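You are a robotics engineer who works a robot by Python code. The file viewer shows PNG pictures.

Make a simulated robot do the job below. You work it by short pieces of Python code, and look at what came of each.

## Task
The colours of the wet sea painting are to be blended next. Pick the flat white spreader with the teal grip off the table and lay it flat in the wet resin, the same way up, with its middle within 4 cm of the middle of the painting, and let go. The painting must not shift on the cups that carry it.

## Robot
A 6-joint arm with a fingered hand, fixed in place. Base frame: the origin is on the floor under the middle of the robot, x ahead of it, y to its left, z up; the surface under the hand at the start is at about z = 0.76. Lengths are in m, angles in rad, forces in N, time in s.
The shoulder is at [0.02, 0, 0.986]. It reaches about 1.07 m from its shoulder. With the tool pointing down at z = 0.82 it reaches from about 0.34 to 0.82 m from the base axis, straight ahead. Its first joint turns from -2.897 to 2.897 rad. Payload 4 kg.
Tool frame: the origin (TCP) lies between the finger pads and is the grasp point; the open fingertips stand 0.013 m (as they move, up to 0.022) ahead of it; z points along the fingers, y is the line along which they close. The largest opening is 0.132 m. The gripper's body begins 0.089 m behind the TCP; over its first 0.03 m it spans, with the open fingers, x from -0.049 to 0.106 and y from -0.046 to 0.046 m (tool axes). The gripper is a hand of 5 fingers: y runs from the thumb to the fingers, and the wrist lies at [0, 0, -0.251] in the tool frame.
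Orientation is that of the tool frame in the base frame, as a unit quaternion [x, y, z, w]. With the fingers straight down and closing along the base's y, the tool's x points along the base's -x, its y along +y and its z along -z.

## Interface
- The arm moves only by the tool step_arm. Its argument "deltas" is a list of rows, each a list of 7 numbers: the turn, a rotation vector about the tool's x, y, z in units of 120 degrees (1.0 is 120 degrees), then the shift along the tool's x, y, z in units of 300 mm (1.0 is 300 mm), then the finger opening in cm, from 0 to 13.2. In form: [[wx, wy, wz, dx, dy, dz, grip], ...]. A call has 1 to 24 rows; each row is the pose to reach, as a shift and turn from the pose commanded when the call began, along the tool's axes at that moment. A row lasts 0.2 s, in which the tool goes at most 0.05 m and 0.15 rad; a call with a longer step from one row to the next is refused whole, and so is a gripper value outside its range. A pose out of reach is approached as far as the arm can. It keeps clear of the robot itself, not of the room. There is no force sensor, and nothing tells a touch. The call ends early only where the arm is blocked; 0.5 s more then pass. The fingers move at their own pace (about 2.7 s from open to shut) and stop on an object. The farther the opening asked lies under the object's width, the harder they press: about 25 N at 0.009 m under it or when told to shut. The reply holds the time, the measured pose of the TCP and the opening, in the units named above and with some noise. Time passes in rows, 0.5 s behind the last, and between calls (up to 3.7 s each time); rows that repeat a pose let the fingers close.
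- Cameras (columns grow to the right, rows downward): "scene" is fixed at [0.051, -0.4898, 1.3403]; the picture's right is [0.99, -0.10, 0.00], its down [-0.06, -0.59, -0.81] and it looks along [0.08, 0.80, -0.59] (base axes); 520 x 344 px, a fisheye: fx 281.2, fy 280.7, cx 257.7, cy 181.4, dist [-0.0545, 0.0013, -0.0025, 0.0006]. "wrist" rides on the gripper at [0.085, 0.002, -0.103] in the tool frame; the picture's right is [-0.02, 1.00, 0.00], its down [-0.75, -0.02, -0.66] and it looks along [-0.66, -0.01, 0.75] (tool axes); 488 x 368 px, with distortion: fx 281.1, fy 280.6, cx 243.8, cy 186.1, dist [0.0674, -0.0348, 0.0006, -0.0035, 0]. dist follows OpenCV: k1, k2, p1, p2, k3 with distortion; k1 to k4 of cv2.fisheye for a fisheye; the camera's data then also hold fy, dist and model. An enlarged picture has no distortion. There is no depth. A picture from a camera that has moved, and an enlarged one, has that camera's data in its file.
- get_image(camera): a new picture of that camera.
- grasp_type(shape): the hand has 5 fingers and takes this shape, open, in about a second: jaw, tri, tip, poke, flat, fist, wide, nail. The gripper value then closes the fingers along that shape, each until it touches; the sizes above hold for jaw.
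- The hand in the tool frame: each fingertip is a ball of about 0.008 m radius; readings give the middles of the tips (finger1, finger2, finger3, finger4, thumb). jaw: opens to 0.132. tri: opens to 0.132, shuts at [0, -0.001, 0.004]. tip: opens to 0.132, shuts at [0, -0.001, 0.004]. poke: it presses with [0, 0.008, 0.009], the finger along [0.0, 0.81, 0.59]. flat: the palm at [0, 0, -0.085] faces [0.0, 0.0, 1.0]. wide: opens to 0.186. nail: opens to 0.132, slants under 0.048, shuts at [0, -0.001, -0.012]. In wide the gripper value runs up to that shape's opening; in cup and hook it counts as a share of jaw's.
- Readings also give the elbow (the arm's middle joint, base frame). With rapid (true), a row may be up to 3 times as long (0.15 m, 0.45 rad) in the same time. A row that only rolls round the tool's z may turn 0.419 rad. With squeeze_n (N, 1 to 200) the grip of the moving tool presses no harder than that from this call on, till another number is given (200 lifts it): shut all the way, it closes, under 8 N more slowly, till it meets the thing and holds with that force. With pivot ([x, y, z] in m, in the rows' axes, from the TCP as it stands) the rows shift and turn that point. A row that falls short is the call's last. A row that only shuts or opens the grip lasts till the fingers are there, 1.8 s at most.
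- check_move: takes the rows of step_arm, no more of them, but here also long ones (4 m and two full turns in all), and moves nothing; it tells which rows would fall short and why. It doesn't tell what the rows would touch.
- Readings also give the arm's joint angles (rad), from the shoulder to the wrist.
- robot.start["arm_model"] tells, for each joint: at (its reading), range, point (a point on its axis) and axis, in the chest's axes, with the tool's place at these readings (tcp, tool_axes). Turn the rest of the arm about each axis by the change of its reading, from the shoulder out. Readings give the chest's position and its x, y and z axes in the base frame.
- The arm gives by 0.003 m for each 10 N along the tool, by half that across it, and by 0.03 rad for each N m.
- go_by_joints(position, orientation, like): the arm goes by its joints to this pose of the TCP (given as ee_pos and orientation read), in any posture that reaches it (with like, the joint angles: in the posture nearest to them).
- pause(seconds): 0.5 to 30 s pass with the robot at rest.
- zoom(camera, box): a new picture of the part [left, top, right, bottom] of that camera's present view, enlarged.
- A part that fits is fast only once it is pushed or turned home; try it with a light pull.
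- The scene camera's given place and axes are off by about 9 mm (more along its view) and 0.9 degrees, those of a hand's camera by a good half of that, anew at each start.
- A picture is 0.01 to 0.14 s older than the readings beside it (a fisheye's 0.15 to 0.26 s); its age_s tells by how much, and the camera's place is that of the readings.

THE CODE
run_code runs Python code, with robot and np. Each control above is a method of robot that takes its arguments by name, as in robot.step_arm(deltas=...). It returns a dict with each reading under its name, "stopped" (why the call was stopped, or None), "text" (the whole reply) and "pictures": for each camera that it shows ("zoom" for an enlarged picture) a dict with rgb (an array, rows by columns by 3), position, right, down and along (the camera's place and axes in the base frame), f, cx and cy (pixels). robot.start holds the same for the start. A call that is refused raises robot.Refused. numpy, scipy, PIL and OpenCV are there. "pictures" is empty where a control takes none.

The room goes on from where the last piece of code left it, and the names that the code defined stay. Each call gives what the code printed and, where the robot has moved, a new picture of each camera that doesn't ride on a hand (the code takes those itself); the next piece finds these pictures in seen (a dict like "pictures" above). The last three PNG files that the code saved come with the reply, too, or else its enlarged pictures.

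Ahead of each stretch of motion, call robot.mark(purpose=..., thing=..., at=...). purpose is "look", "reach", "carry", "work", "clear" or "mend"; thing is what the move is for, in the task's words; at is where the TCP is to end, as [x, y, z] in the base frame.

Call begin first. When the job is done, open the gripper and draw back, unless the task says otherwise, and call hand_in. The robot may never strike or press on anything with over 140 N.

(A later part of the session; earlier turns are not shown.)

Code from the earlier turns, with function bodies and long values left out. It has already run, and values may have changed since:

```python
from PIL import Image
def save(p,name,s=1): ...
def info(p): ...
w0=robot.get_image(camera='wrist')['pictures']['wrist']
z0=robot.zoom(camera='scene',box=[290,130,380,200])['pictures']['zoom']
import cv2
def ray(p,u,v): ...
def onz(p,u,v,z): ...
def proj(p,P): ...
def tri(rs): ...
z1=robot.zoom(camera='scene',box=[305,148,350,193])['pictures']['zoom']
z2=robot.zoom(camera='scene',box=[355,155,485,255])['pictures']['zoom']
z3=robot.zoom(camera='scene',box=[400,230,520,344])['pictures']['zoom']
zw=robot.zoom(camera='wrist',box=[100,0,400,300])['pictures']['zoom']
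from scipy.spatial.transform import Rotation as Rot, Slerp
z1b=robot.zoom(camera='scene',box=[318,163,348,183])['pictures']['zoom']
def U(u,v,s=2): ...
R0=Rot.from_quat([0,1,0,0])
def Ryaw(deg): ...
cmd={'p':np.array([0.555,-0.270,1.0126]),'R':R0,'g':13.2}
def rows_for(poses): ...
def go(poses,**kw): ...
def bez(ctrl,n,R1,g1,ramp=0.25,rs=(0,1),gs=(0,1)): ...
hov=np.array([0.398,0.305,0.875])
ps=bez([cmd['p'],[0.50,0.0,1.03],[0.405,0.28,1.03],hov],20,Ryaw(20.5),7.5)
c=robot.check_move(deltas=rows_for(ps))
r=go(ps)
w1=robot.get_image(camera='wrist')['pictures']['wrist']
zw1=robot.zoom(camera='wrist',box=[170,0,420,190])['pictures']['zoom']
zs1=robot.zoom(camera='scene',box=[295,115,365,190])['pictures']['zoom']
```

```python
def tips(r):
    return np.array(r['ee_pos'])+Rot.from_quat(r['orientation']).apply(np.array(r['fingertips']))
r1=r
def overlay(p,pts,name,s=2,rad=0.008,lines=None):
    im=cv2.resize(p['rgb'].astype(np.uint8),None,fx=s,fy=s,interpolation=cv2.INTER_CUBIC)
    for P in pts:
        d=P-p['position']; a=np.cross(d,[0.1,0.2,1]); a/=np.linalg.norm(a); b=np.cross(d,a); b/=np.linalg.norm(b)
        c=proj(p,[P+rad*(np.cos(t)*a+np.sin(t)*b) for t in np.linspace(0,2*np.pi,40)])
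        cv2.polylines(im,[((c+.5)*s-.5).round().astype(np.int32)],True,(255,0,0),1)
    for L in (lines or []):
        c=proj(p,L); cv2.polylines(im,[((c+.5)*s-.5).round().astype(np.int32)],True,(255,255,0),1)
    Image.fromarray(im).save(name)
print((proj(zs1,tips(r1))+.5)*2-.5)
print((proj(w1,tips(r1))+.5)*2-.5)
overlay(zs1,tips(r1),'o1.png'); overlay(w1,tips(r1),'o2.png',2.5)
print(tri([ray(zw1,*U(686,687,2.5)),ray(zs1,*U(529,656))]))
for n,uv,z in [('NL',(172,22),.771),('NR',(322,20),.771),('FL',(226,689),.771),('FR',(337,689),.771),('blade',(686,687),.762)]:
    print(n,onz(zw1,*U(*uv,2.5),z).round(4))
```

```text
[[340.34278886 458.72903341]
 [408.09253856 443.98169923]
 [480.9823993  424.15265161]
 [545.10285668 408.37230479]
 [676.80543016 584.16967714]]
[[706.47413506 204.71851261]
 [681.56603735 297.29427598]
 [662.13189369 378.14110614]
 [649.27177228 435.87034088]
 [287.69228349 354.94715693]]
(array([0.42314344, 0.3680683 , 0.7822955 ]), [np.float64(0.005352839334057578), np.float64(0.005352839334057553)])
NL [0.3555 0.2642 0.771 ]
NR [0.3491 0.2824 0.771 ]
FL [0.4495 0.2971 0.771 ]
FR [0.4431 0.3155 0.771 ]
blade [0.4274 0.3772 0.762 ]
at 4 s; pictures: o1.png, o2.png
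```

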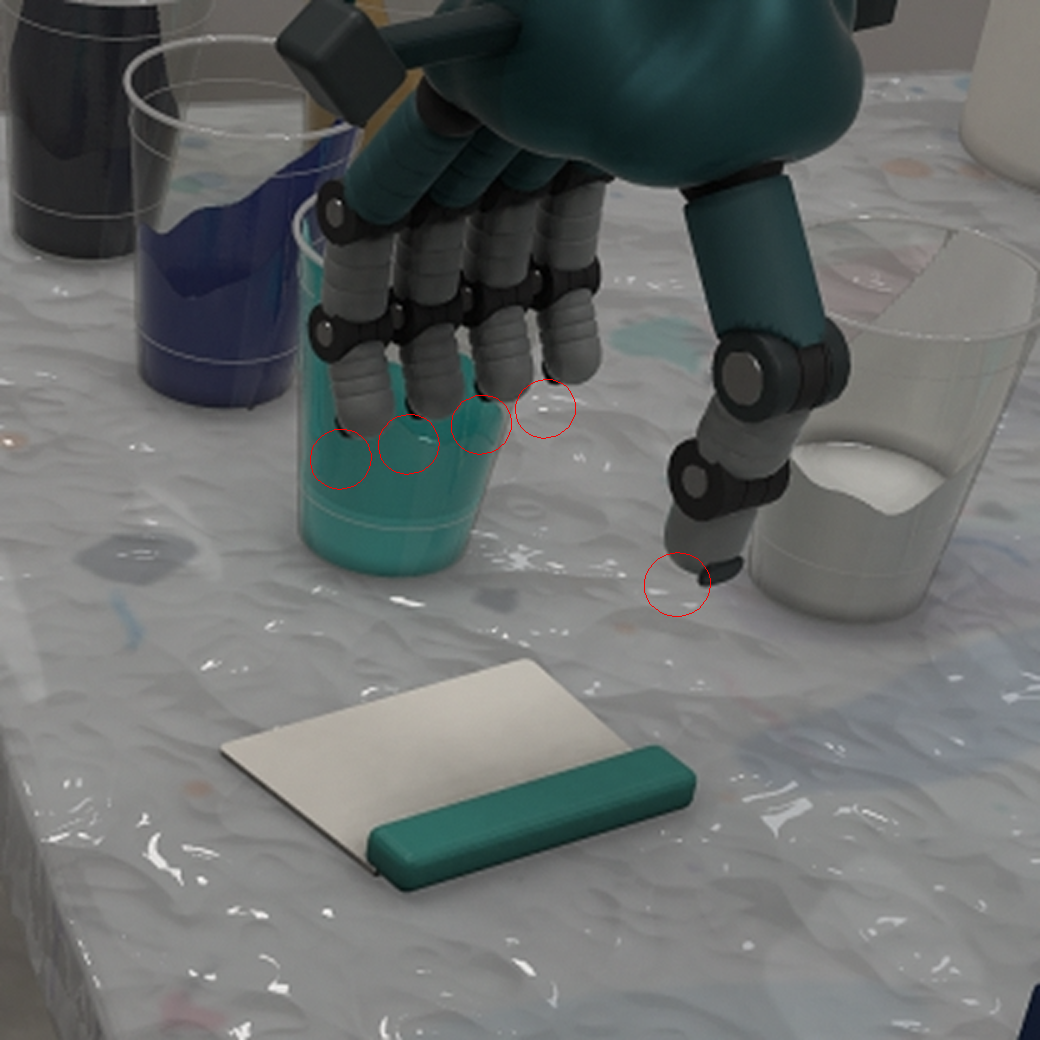

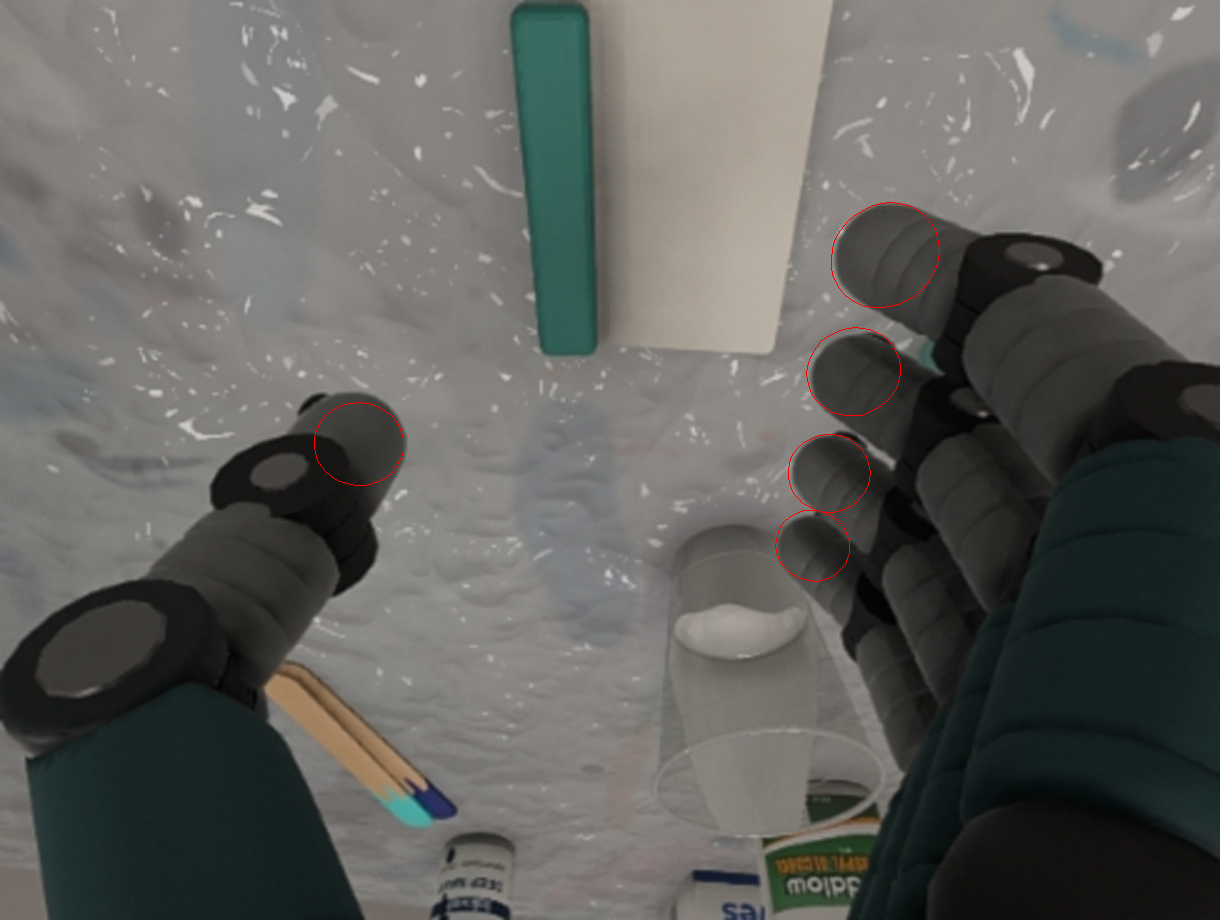

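```python
overlay(z2,tips(robot.start),'o1.png'); overlay(z3,tips(robot.start),'o2.png'); overlay(w0,tips(robot.start),'o3.png',2.5)
print((proj(z2,tips(robot.start))+.5)*2-.5); print((proj(z3,tips(robot.start))+.5)*2-.5)
```

```text
[[ 727.77626949  546.10392016]
 [ 789.81108902  543.07449474]
 [ 847.97231436  535.18943687]
 [ 905.83890318  532.92561541]
 [1318.20138809  918.12332997]]
[[391.14543984 -26.91251799]
 [416.80573419 -28.16561985]
 [440.86374182 -31.42722208]
 [464.79987499 -32.36363691]
 [635.37089975 126.97085959]]
at 4 s; pictures: o1.png, o2.png, o3.png
```

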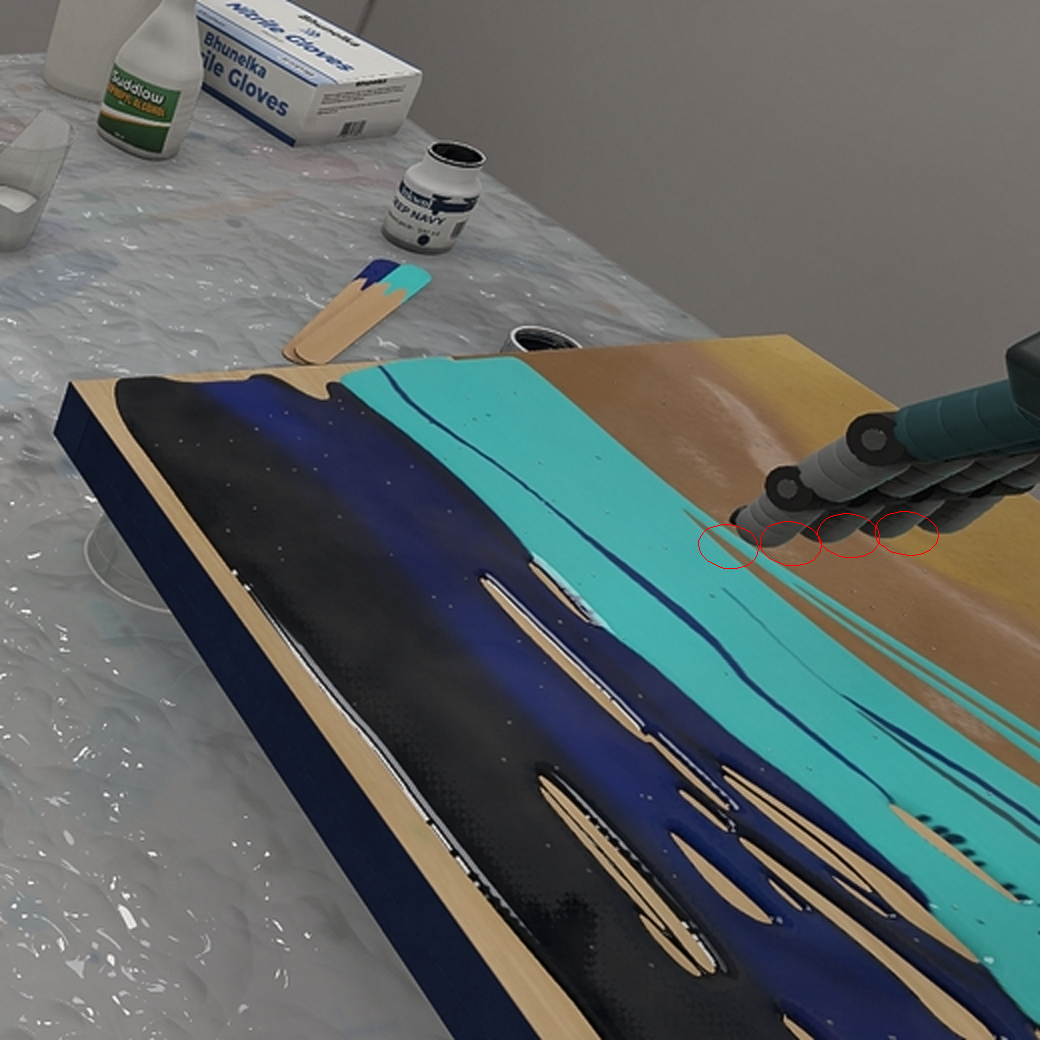

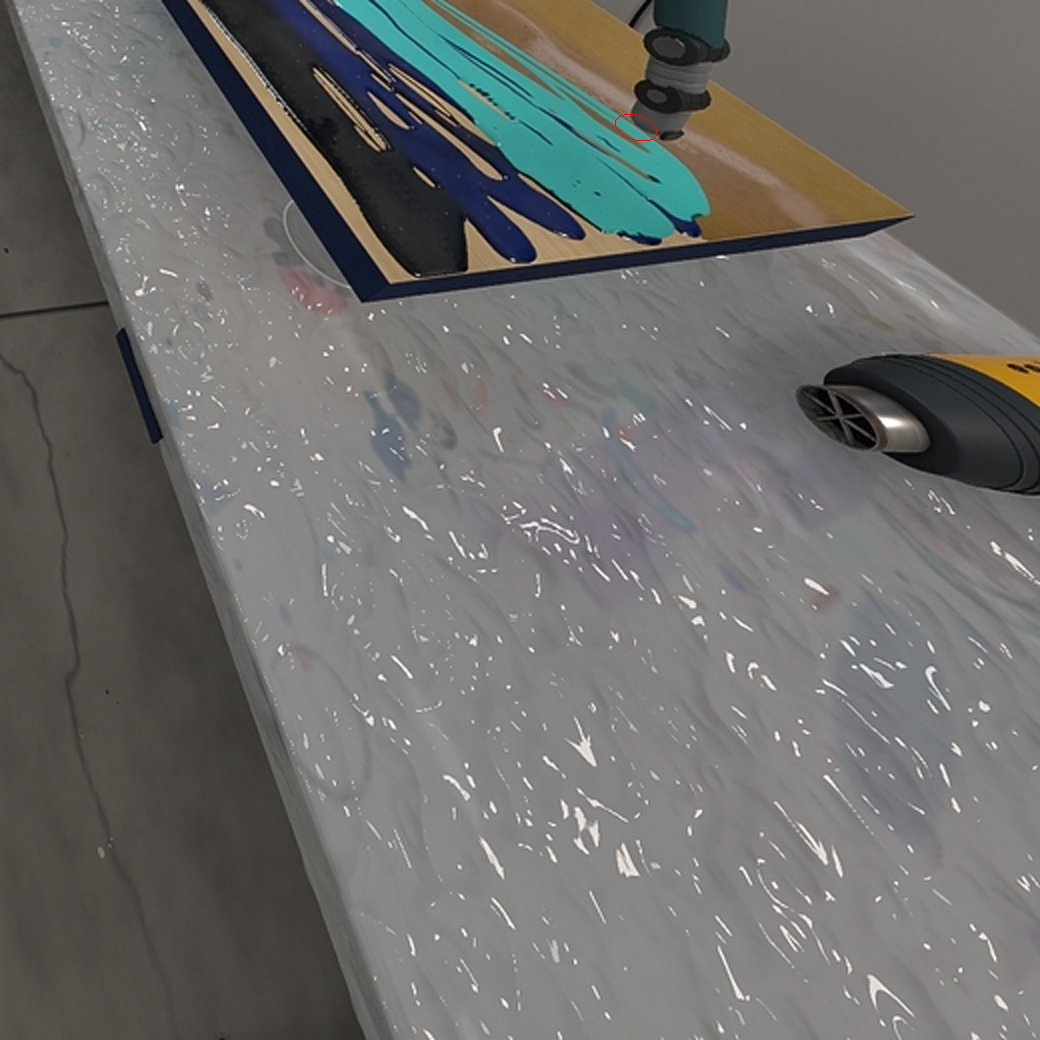

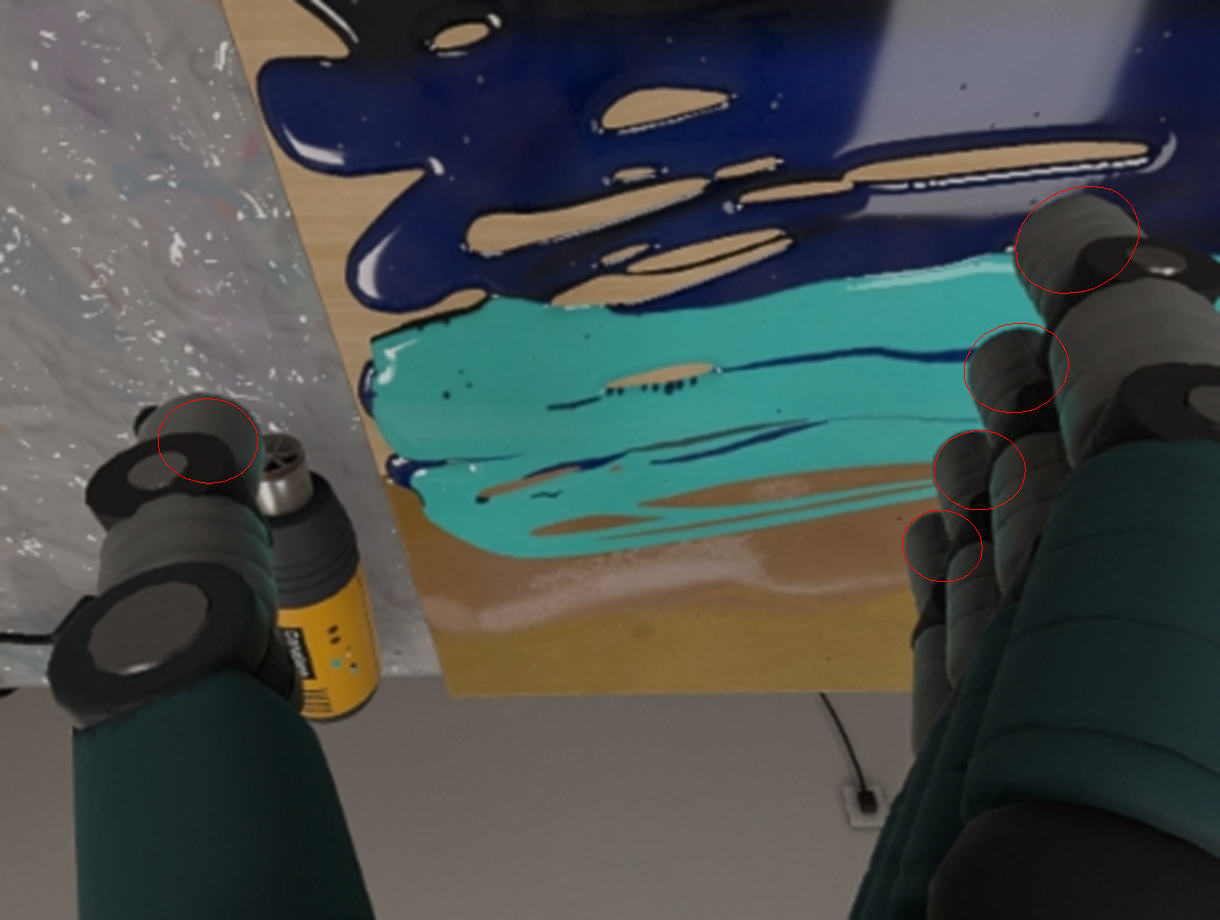

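```python
ref={}
for n,b in [('a',[352,170,412,235]),('b',[410,280,470,340]),('c',[440,165,500,225])]:
    ref[n]=robot.zoom(camera='scene',box=b)['pictures']['zoom']; save(ref[n],'ref_'+n+'.png',2); print(info(ref[n]))
```

```text
{'position': array([ 0.051 , -0.4898,  1.3403]), 'right': array([ 0.995 , -0.0999,  0.    ]), 'down': array([-0.059 , -0.5881, -0.8066]), 'along': array([ 0.0805,  0.8026, -0.5911]), 'f': 1826.9, 'cx': -641.3, 'cy': 100.0, 'age_s': 0.161}
{'position': array([ 0.051 , -0.4898,  1.3403]), 'right': array([ 0.995 , -0.0999,  0.    ]), 'down': array([-0.059 , -0.5881, -0.8066]), 'along': array([ 0.0805,  0.8026, -0.5911]), 'f': 884.6, 'cx': -578.0, 'cy': -338.3, 'age_s': 0.161}
{'position': array([ 0.051 , -0.4898,  1.3403]), 'right': array([ 0.995 , -0.0999,  0.    ]), 'down': array([-0.059 , -0.5881, -0.8066]), 'along': array([ 0.0805,  0.8026, -0.5911]), 'f': 1032.9, 'cx': -809.6, 'cy': 184.3, 'age_s': 0.161}
at 4 s; pictures: ref_a.png, ref_b.png, ref_c.png
```

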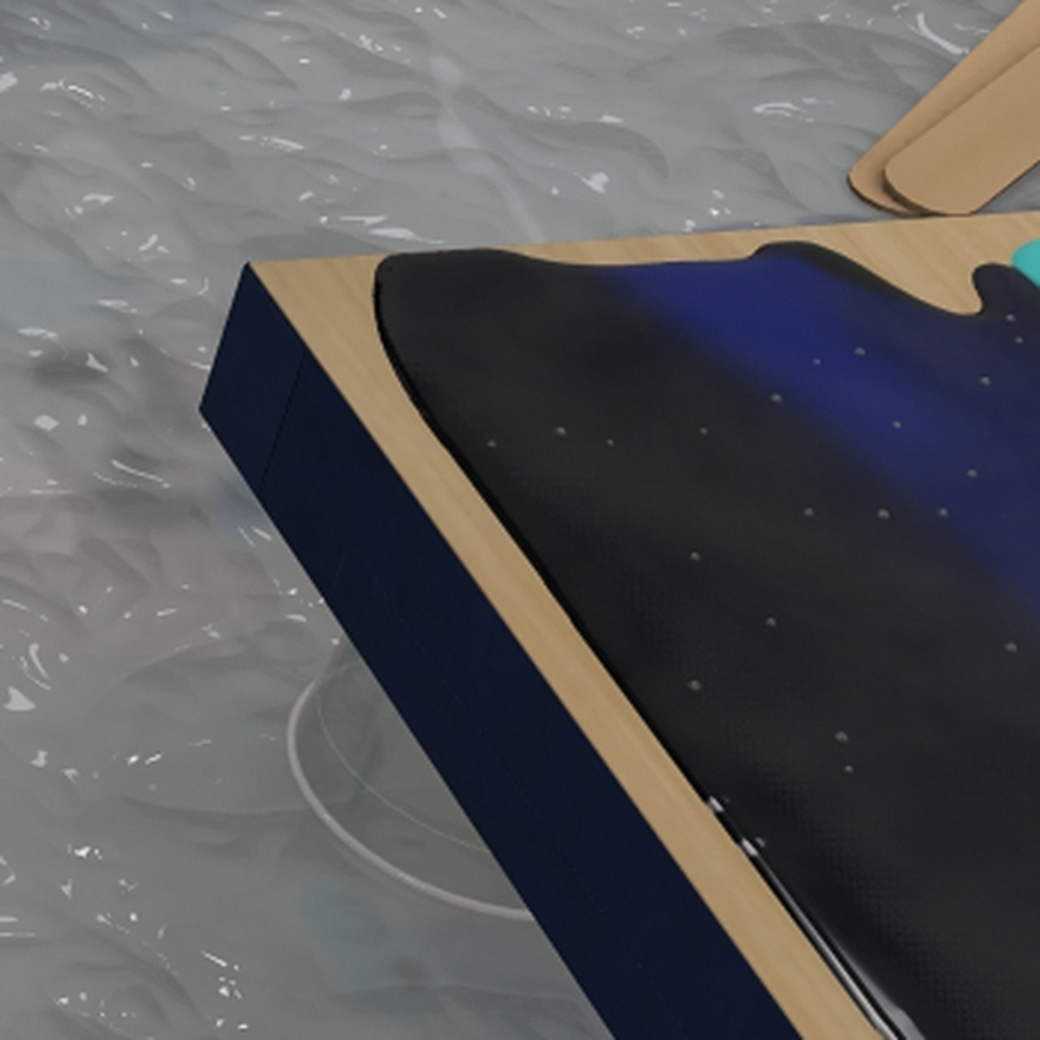

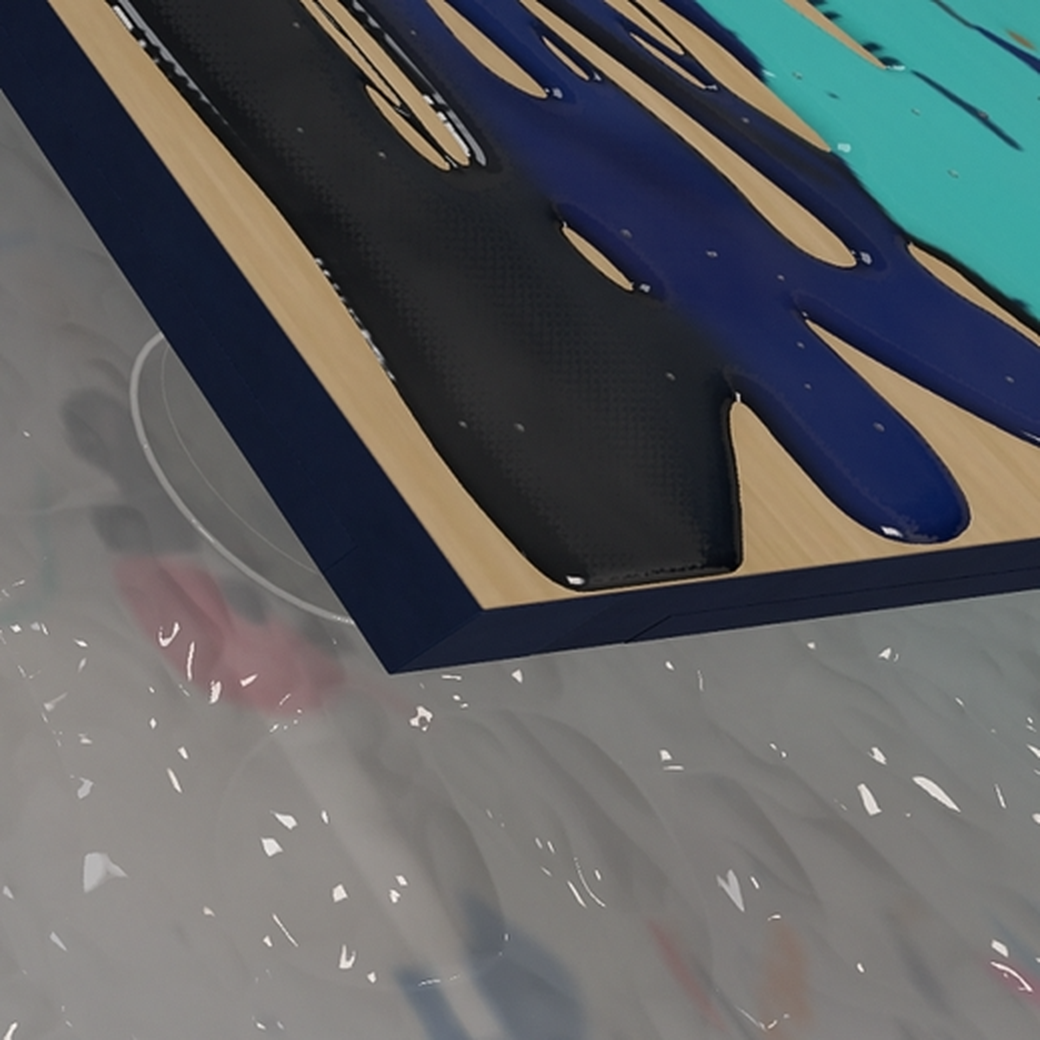

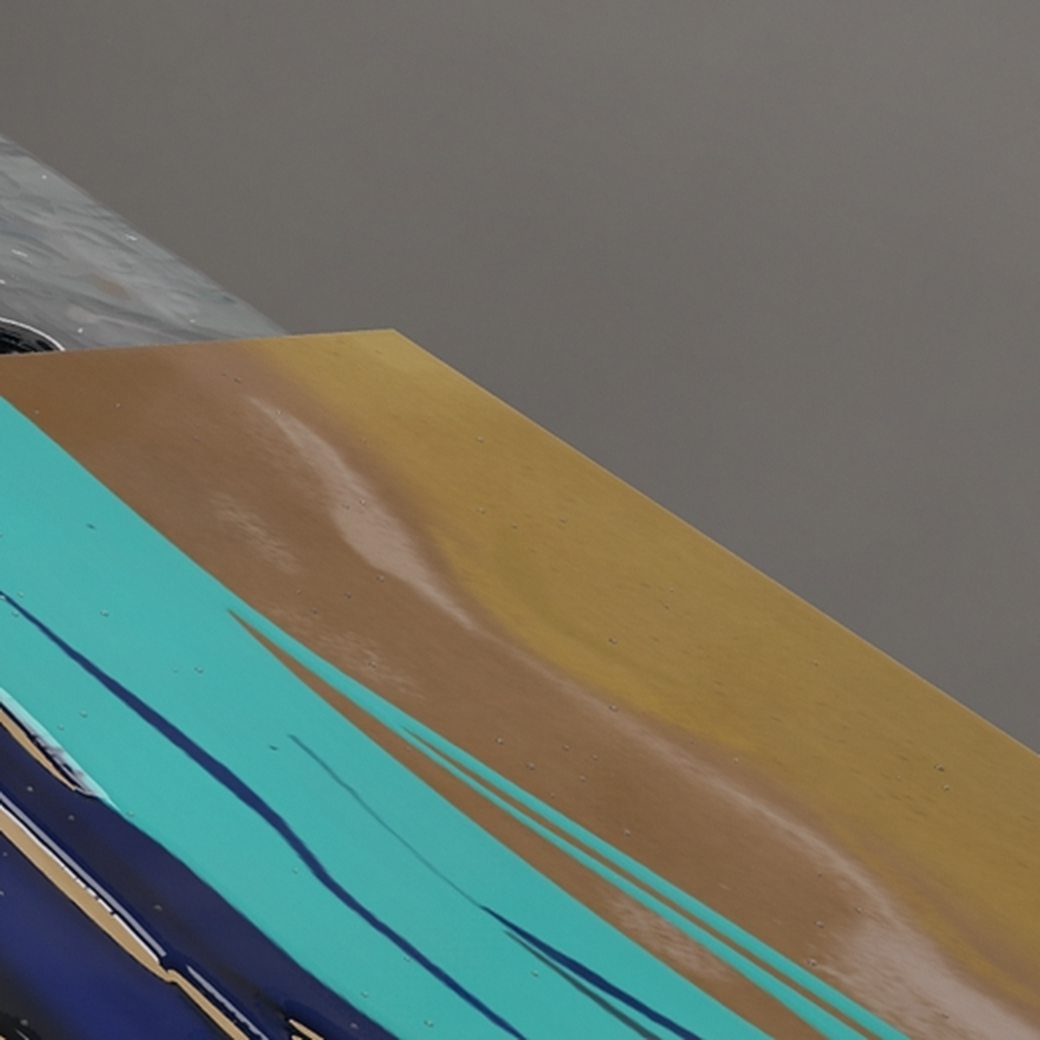

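```python
from scipy.optimize import least_squares
def adj(p,x,wr):
    # x: 3 shift, 3 turn, both in the camera's own axes
    B=np.stack([p['right'],p['down'],p['along']],1); u,_,vt=np.linalg.svd(B); B=u@vt
    B2=B@Rot.from_rotvec(x[3:6]).as_matrix()
    q=dict(p); q['position']=np.array(p['position'])+B@x[:3]; q['right'],q['down'],q['along']=B2.T
    return q
def tealmask(p):
    a=cv2.GaussianBlur(p['rgb'].astype(np.float32),(0,0),0.6); m=((a[...,1]-a[...,0])/(a[...,1]+a[...,0]+1)>0.13).astype(np.uint8)
    return m
def comp(m,uv):
    n,l=cv2.connectedComponents(m); return l==l[int(uv[1]),int(uv[0])]
angs=np.linspace(0,2*np.pi,24,endpoint=False); DIRS=np.stack([np.cos(angs),np.sin(angs)],1)
def support(m):
    ys,xs=np.nonzero(m); return (np.stack([xs,ys],1)@DIRS.T).max(0)+0.3
def gripsup(p,c,yaw,dims,rr):
    Rz=Rot.from_euler('z',yaw).as_matrix()
    P=np.array([[sx,sy,sz] for sx in(-1,1) for sy in(-1,1) for sz in(-1,1)])*(np.array(dims)/2-rr)@Rz.T+c
    uv=proj(p,P); d=(P-p['position'])@p['along']
    xy=(uv-[p['cx'],p['cy']])/p['f']
    return (uv@DIRS.T+(rr*p['f']/d)[:,None]*np.sqrt(1+(xy@DIRS.T)**2)).max(0)
sil=[('s',zs1,support(comp(tealmask(zs1),(270,405)))),('s',z1,support(comp(tealmask(z1),(300,278)))),('w',zw1,support(comp(tealmask(zw1),(105,140))))]
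T0=tips(robot.start);T1=tips(r1)
fixed=[('s',zs1,T1[0],U(363,407),2),('s',zs1,T1[1],U(434,390),2),('s',zs1,T1[2],U(504,373),2),('s',zs1,T1[3],U(573,356),2),('s',zs1,T1[4],U(700,540),3),
 ('s',z2,T0[0],U(762,526),2),('s',z3,T0[4],U(655,120),2),
 ('w',w1,T1[0],U(888,258,2.5),1.5),('w',w1,T1[1],U(857,376,2.5),1.5),('w',w1,T1[2],U(832,475,2.5),1.5),('w',w1,T1[3],U(814,550,2.5),1.5),('w',w1,T1[4],U(358,440,2.5),2)]
pp=[ # on the painting: height over the board, observations
 (0,[('s',ref['a'],U(249,262))]),(0,[('s',ref['c'],U(394,329))]),(0,[('s',z3,U(914,216)),('w',zw,U(314,690))]),(0,[('s',ref['b'],U(483,609))]),
 (0,[('s',ref['b'],U(806,319)),('w',zw,U(289,168))]),(0,[('s',ref['b'],U(632,289)),('w',zw,U(299,45))]),(0,[('s',ref['b'],U(563,226)),('w',zw,U(353,27))]),
 (0,[('s',z2,U(891,804)),('w',zw,U(577,361))]),(0,[('s',z2,U(482,577)),('w',w0,U(919,120))]),
 (0.002,[('s',ref['b'],U(712,254)),('w',zw,U(329,135))]),(0.002,[('s',ref['b'],U(627,233)),('w',zw,U(343,77))]),(0.002,[('s',ref['b'],U(1020,149)),('w',zw,U(408,402))])]
tp=[(0.0015,[('s',zs1,U(527,658)),('w',zw1,U(684,684,2.5))])]
def unpack(x): return x[:6],x[6:12],x[12],x[13],x[14:16],x[16],x[17:20],x[20],x[21:].reshape(-1,2)
def res(x,show=False):
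    xs,xw,zp,zt,gc,gy,gd,rr,XY=unpack(x); out=[]
    A=lambda k,p: adj(p,xs if k=='s' else xw,k=='w')
    out+=list(xs[:3]/0.006)+list(xs[3:]/0.01)+list(xw[:3]/0.003)+list(xw[3:]/0.006)
    for k,p,P,uv,s in fixed:
        e=(proj(A(k,p),P)[0]-uv); out+=list(e/s)
        if show: print('tip',k,e.round(1))
    for i,(h,obs) in enumerate(pp+tp):
        P=np.r_[XY[i],(zp if i<len(pp) else zt)+h]
        for k,p,uv in obs:
            e=(proj(A(k,p),P)[0]-uv); out+=list(e/1.0)
            if show: print(i,k,e.round(1),P.round(4))
    for k,p,s in sil:
        e=gripsup(A(k,p),np.r_[gc,zt+gd[2]/2],gy,gd,rr)-s; out+=list(e/1.5)
        if show: print('sil',k,np.abs(e).max().round(1))
    C=XY[:4]
    out+=list((C[0]+C[2]-C[1]-C[3])/0.001)+[(np.linalg.norm(C[0]-C[2])-np.linalg.norm(C[1]-C[3]))/0.001]
    return np.array(out)
XY0=[onz(o[0][1],*o[0][2],.885)[:2] for h,o in pp]+[onz(o[0][1],*o[0][2],.76)[:2] for h,o in tp]
x0=np.r_[np.zeros(12),.885,.76,.40,.29,.34,.1,.02,.012,.003,np.ravel(XY0)]
sol=least_squares(res,x0,x_scale=0.01,loss='soft_l1'); res(sol.x,True)
xs,xw,zp,zt,gc,gy,gd,rr,XY=unpack(sol.x); sd=np.sqrt(np.diag(np.linalg.inv(sol.jac.T@sol.jac)))
print('scene',xs.round(4),'wrist',xw.round(4)); print('zp',zp,sd[12],'zt',zt,sd[13],'grip',gc,sd[14:16],np.degrees(gy),gd,rr)
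print('painting mid',XY[:4].mean(0),[np.linalg.norm(XY[i]-XY[(i+1)%4]) for i in range(4)])
```

```text
tip s [0.5 0.2]
tip s [-0.8  1.2]
tip s [ 1.  -0.2]
tip s [-1.2  0.3]
tip s [ 2.4 -3.8]
tip s [-2.4 -0.4]
tip s [ 0.3 -0.1]
tip w [-0.1 -0.1]
tip w [-0.4 -0.6]
tip w [-0.3  0.4]
tip w [ 0.3 -0.7]
tip w [0.3 3.2]
0 s [0.  0.1] [0.4205 0.0751 0.8721]
1 s [-0.3  0.1] [0.875  0.0758 0.8721]
2 s [ 0.4 -0.4] [ 0.8756 -0.3782  0.8721]
2 w [-0.5  0.4] [ 0.8756 -0.3782  0.8721]
3 s [-0.1 -0.1] [ 0.4213 -0.3793  0.8721]
4 s [-0.  -0.3] [ 0.5517 -0.331   0.8721]
4 w [-0.4  0. ] [ 0.5517 -0.331   0.8721]
5 s [0.5 0. ] [ 0.5155 -0.3204  0.8721]
5 w [ 0.6 -0.6] [ 0.5155 -0.3204  0.8721]
6 s [-0.2 -0.1] [ 0.5117 -0.3042  0.8721]
6 w [-0.3  0.2] [ 0.5117 -0.3042  0.8721]
7 s [-0.1 -0.2] [ 0.6305 -0.2292  0.8721]
7 w [-0.3  0.1] [ 0.6305 -0.2292  0.8721]
8 s [0.1 0.5] [ 0.5512 -0.0952  0.8721]
8 w [0.3 0.1] [ 0.5512 -0.0952  0.8721]
9 s [-0.   0.2] [ 0.541  -0.3153  0.8741]
9 w [0.2 0. ] [ 0.541  -0.3153  0.8741]
10 s [-0.   0.2] [ 0.5244 -0.3083  0.8741]
10 w [0.2 0. ] [ 0.5244 -0.3083  0.8741]
11 s [-0.1  0.3] [ 0.648  -0.2985  0.8741]
11 w [0.3 0.1] [ 0.648  -0.2985  0.8741]
12 s [-0.  -0.4] [0.4268 0.3757 0.7622]
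12 w [-0.1 -0.1] [0.4268 0.3757 0.7622]
sil s 0.7
sil s 0.5
sil w 0.9
scene [-0.0022  0.0043  0.0073 -0.0083 -0.0024  0.001 ] wrist [-0.0001 -0.001   0.0013 -0.0021 -0.0011  0.002 ]
zp 0.8720668555408067 0.001997129531197004 zt 0.7607222429372336 0.0009598951502042058 grip [0.39943167 0.2895212 ] [0.00067176 0.00077375] 19.478891405635352 [0.09912723 0.01939705 0.01244706] 0.0037740636085194764
painting mid [ 0.64808741 -0.15164667] [np.float64(0.45453901992056456), np.float64(0.4540106601926999), np.float64(0.45434358819012194), np.float64(0.4543967288896671)]
at 4 s; pictures: none, as the robot has not moved
```

```python
Rg=Ryaw(19.5)*Rot.from_euler('x',-2,degrees=True)
pg=np.array([0.3994,0.2897,0.7755])
robot.mark(purpose='reach',thing='flat white spreader with the teal grip',at=pg.tolist())
ps=bez([cmd['p'],[0.399,0.290,0.85],[0.3994,0.2897,0.82],pg],9,Rg,4.0,ramp=0.4,rs=(0,.6),gs=(0,.7))
r2=go(ps)
w2=robot.get_image(camera='wrist')['pictures']['wrist']; save(w2,'w2.png',2)
zs2=robot.zoom(camera='scene',box=[305,145,350,190])['pictures']['zoom']; save(zs2,'zs2.png',2)
print(tips(r2).round(4))
```

```text
time: 6.6
ee_pos: [0.4, 0.2895, 0.7745]
orientation: [-0.167, 0.986, 0.019, -0.001]
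width: 0.0409
shape: jaw
fingertips: [[0.0357, 0.0273, 0.0052], [0.012, 0.0279, 0.0056], [-0.0123, 0.0282, 0.0051], [-0.0345, 0.028, 0.0048], [-0.0004, -0.0304, 0.0032]]
joint angles: [-0.628, 0.604, 0.0, 2.117, -0.037, 0.407, -1.265]
elbow: [0.2567, 0.1717, 1.3372]
joints allow a turn about the tool's z of: [4.189, -1.745]
chest position: [0.0003, -0.0002, 0.9854]
chest axes: [[1.0, 0.0, 0.0], [0.0, 1.0, 0.0], [0.0, 0.0, 1.0]]
stopped None cmd [0.3994 0.2897 0.7755]
[[0.3573 0.3037 0.7702]
 [0.3794 0.3121 0.7699]
 [0.4023 0.3203 0.7705]
 [0.4233 0.3275 0.7709]
 [0.4104 0.2611 0.7702]]
at 7 s; pictures: scene, w2.png, zs2.png
```

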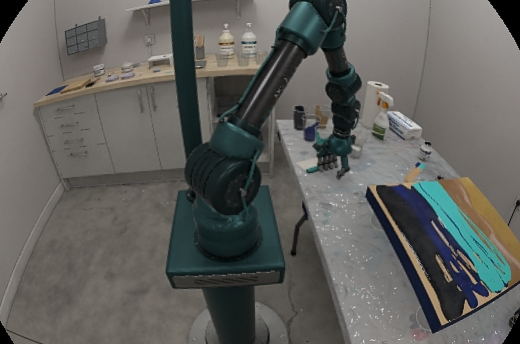

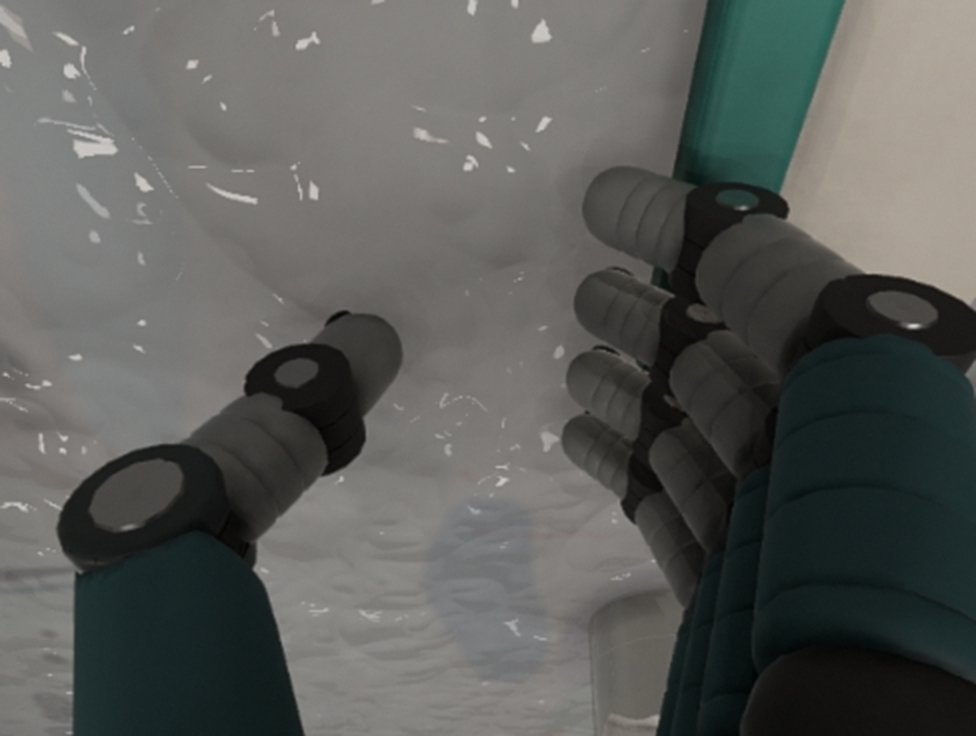

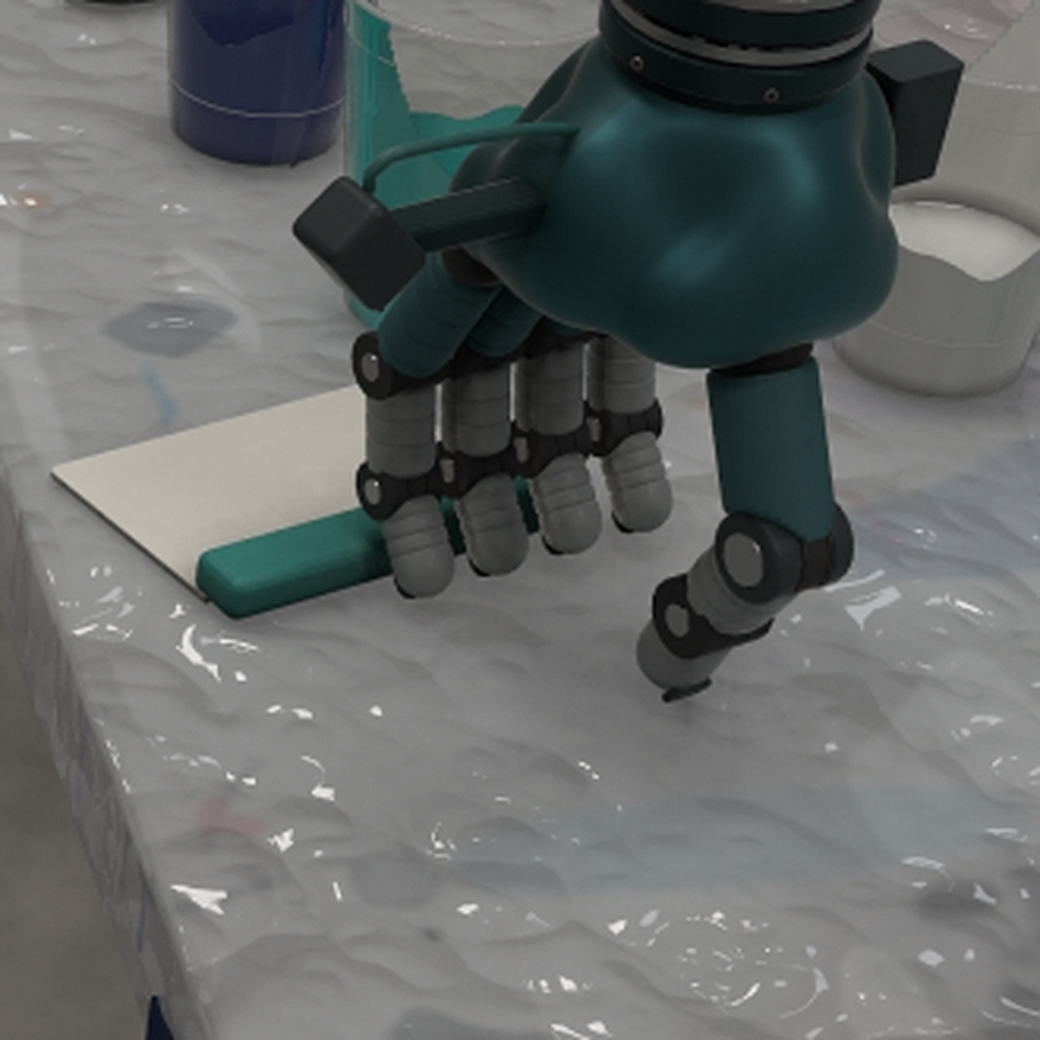

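```python
S=lambda p: adj(p,xs,False); W=lambda p: adj(p,xw,True)
zs2b=robot.zoom(camera='scene',box=[295,145,340,190])['pictures']['zoom']; save(zs2b,'zs2b.png',2)
zw2=robot.zoom(camera='wrist',box=[280,0,488,160])['pictures']['zoom']; save(zw2,'zw2.png',2)
zs2c=robot.zoom(camera='scene',box=[275,95,375,195])['pictures']['zoom']; save(zs2c,'zs2c.png',2)
for n,a,b,z in [('blade FL',(260,490),(51,474),.762),('blade NL',(429,623),(205,601),.762),('grip NL bot',(462,646),(238,619),.7607)]:
    A=onz(S(z1),*U(*a),z);B=onz(S(zs2),*U(*b),z);print(n,A.round(4),B.round(4),(B-A).round(4))
for uv in [(709,0),(673,175),(652,280),(845,0),(783,190)]:
    print(uv,onz(W(w2),*U(*uv),.767).round(4),onz(W(w2),*U(*uv),.772).round(4))
print('table edge',[onz(S(zs2),*U(*uv),.7607).round(3) for uv in [(3,450),(100,700),(190,920)]])
```

```text
blade FL [0.3246 0.3377 0.762 ] [0.2763 0.372  0.762 ] [-0.0483  0.0343  0.    ]
blade NL [0.3517 0.275  0.762 ] [0.3032 0.3093 0.762 ] [-0.0486  0.0343  0.    ]
grip NL bot [0.3578 0.2664 0.7607] [0.3102 0.3024 0.7607] [-0.0476  0.036   0.    ]
(709, 0) [0.3233 0.3032 0.767 ] [0.3232 0.3012 0.772 ]
(673, 175) [0.3507 0.3128 0.767 ] [0.3493 0.3104 0.772 ]
(652, 280) [0.3737 0.3209 0.767 ] [0.3713 0.3182 0.772 ]
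(845, 0) [0.3165 0.325  0.767 ] [0.3167 0.322  0.772 ]
(783, 190) [0.347  0.3362 0.767 ] [0.3458 0.3327 0.772 ]
table edge [array([0.266, 0.387, 0.761]), array([0.268, 0.272, 0.761]), array([0.27 , 0.185, 0.761])]
at 7 s; pictures: zs2b.png, zw2.png, zs2c.png
```

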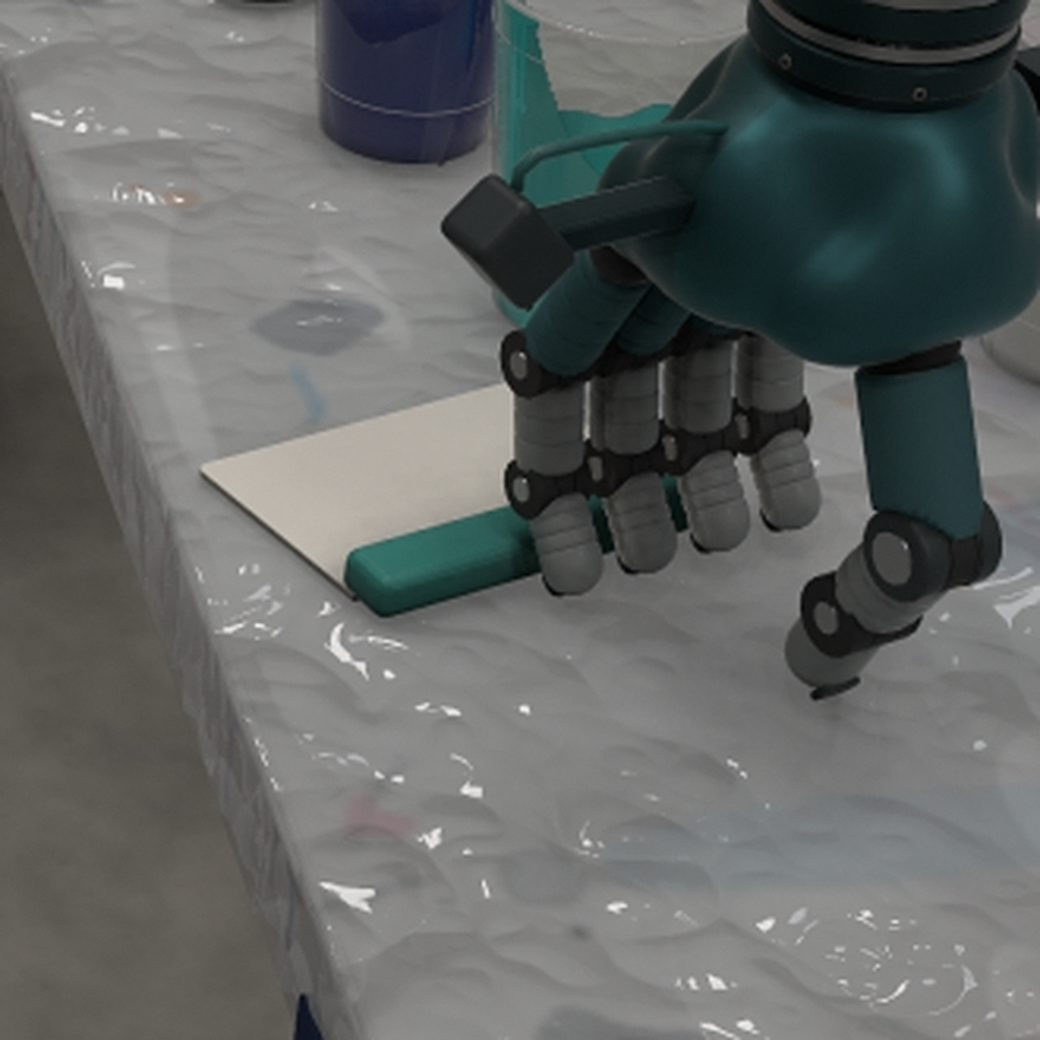

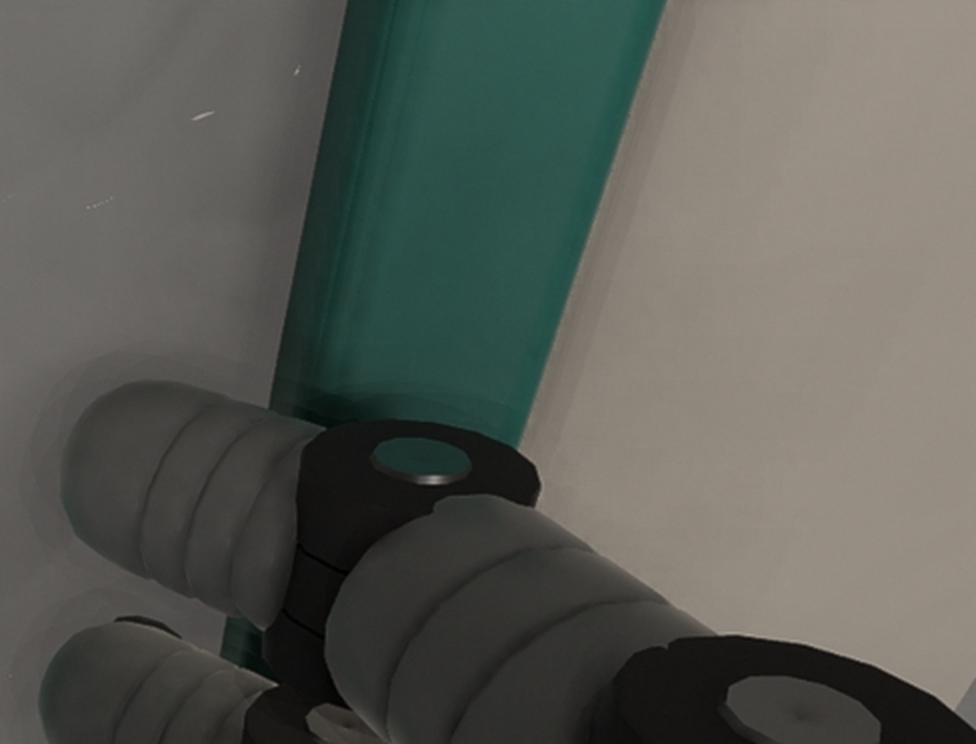

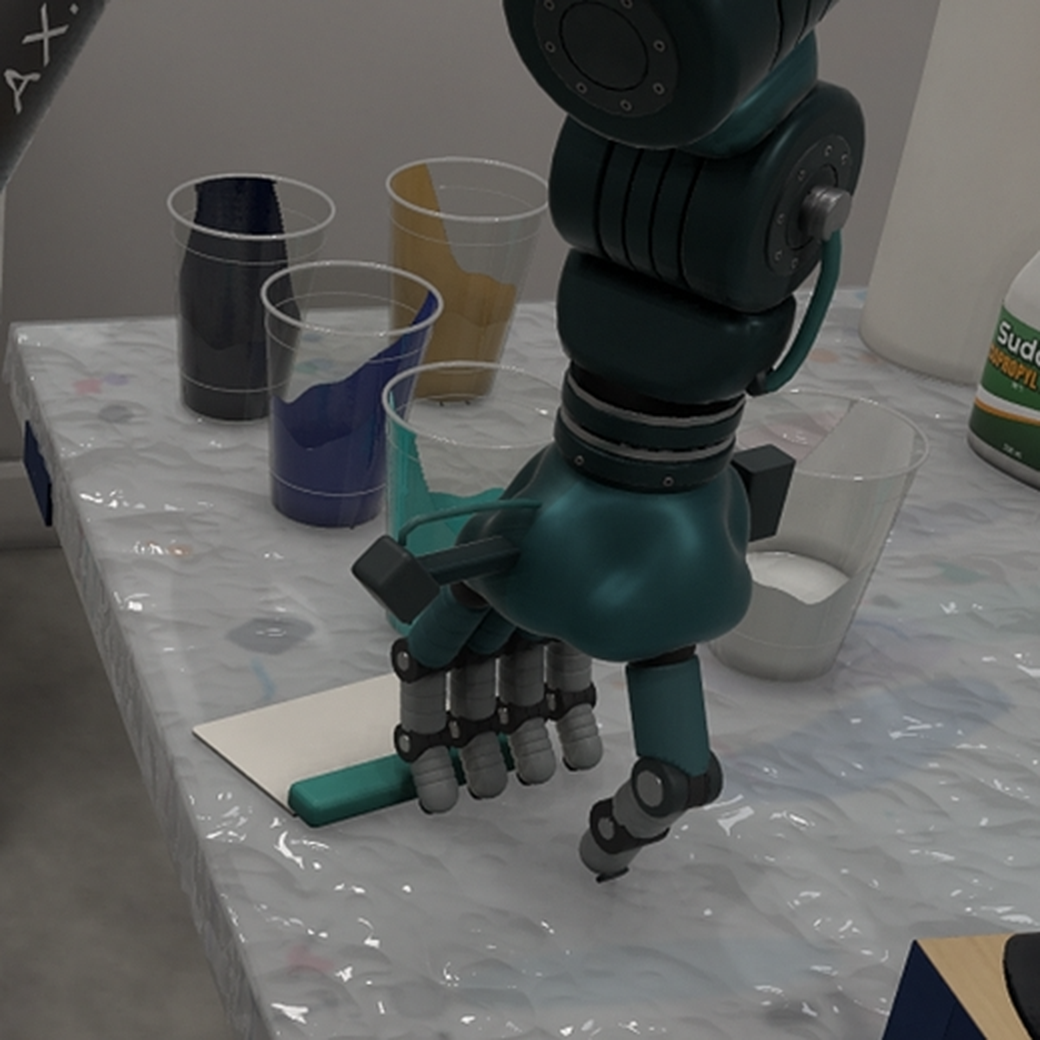

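```python
cb=onz(S(z1),*U(437,258),.7607); print('teal cup base',cb)
for h in (.10,.11,.12): print(h,[onz(S(z0),*U(*uv),.7607+h).round(3).tolist() for uv in [(275,148),(496,162),(385,107),(390,203)]])
pg=np.array([0.3510,0.3240,0.7762])
for q in ([-.046,.062,-.05],[-.049,.046,-.1]):
    P=pg+Rg.apply(q); print(P.round(3),np.linalg.norm(P[:2]-cb[:2]))
p0=cmd['p']
ps=bez([p0,p0+[0.003,-0.004,0.05],pg+[-0.002,0.003,0.05],pg],10,Rg,4.0,ramp=0.3)
print(np.array([Rg.inv().apply(p-p0) for p,_,_ in ps]).round(4))
print(robot.check_move(deltas=rows_for(ps))['text'])
```

```text
teal cup base [0.40581721 0.45157875 0.7607    ]
0.1 [[0.368, 0.465, 0.861], [0.446, 0.445, 0.861], [0.419, 0.495, 0.861], [0.397, 0.417, 0.861]]
0.11 [[0.362, 0.444, 0.871], [0.437, 0.425, 0.871], [0.411, 0.474, 0.871], [0.39, 0.398, 0.871]]
0.12 [[0.355, 0.424, 0.881], [0.429, 0.405, 0.881], [0.404, 0.453, 0.881], [0.383, 0.379, 0.881]]
[0.374 0.396 0.828] 0.06380964939213643
[0.383 0.38  0.878] 0.07474209198689998
[[-0.     -0.0001 -0.0026]
 [ 0.0003  0.0003 -0.0103]
 [ 0.0026  0.0037 -0.0225]
 [ 0.0086  0.0127 -0.0333]
 [ 0.0169  0.0251 -0.037 ]
 [ 0.0252  0.0373 -0.0328]
 [ 0.0313  0.0458 -0.0216]
 [ 0.0338  0.0487 -0.0093]
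 [ 0.0342  0.0487 -0.0016]
 [ 0.0342  0.0485  0.001 ]]
every row is in reach
fingertips at the last pose, as now bent (base frame): [[0.309, 0.339, 0.773], [0.331, 0.347, 0.773], [0.353, 0.355, 0.773], [0.375, 0.363, 0.773], [0.361, 0.296, 0.773]]
at 7 s; pictures: scene
```

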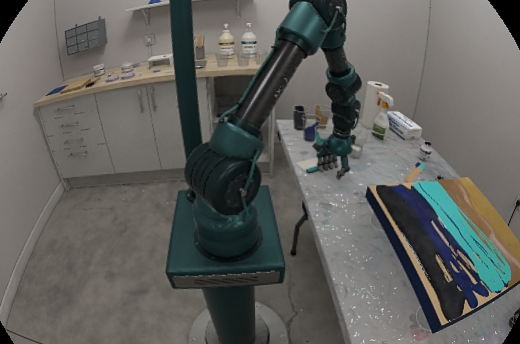

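```python
robot.mark(purpose='mend',thing='flat white spreader with the teal grip',at=pg.tolist())
r3=go(ps)
w3=robot.get_image(camera='wrist')['pictures']['wrist']; save(w3,'w3.png',2)
zs3=robot.zoom(camera='scene',box=[295,145,340,190])['pictures']['zoom']; save(zs3,'zs3.png',2)
print(tips(r3).round(4))
```

```text
time: 9.0
ee_pos: [0.3521, 0.324, 0.777]
orientation: [-0.167, 0.986, 0.019, -0.001]
width: 0.0414
shape: jaw
fingertips: [[0.0357, 0.0273, 0.0052], [0.012, 0.0279, 0.0056], [-0.0123, 0.0282, 0.0051], [-0.0345, 0.028, 0.0048], [-0.0004, -0.0304, 0.0032]]
joint angles: [-0.75, 0.585, 0.0, 2.162, -0.035, 0.375, -1.145]
elbow: [0.2268, 0.1929, 1.3439]
joints allow a turn about the tool's z of: [4.014, -1.745]
chest position: [0.0003, -0.0002, 0.9854]
chest axes: [[1.0, 0.0, 0.0], [0.0, 1.0, 0.0], [0.0, 0.0, 1.0]]
stopped None cmd [0.351  0.324  0.7762]
[[0.3094 0.3382 0.7727]
 [0.3315 0.3466 0.7724]
 [0.3544 0.3548 0.773 ]
 [0.3754 0.362  0.7734]
 [0.3625 0.2956 0.7727]]
at 9 s; pictures: scene, w3.png, zs3.png
```

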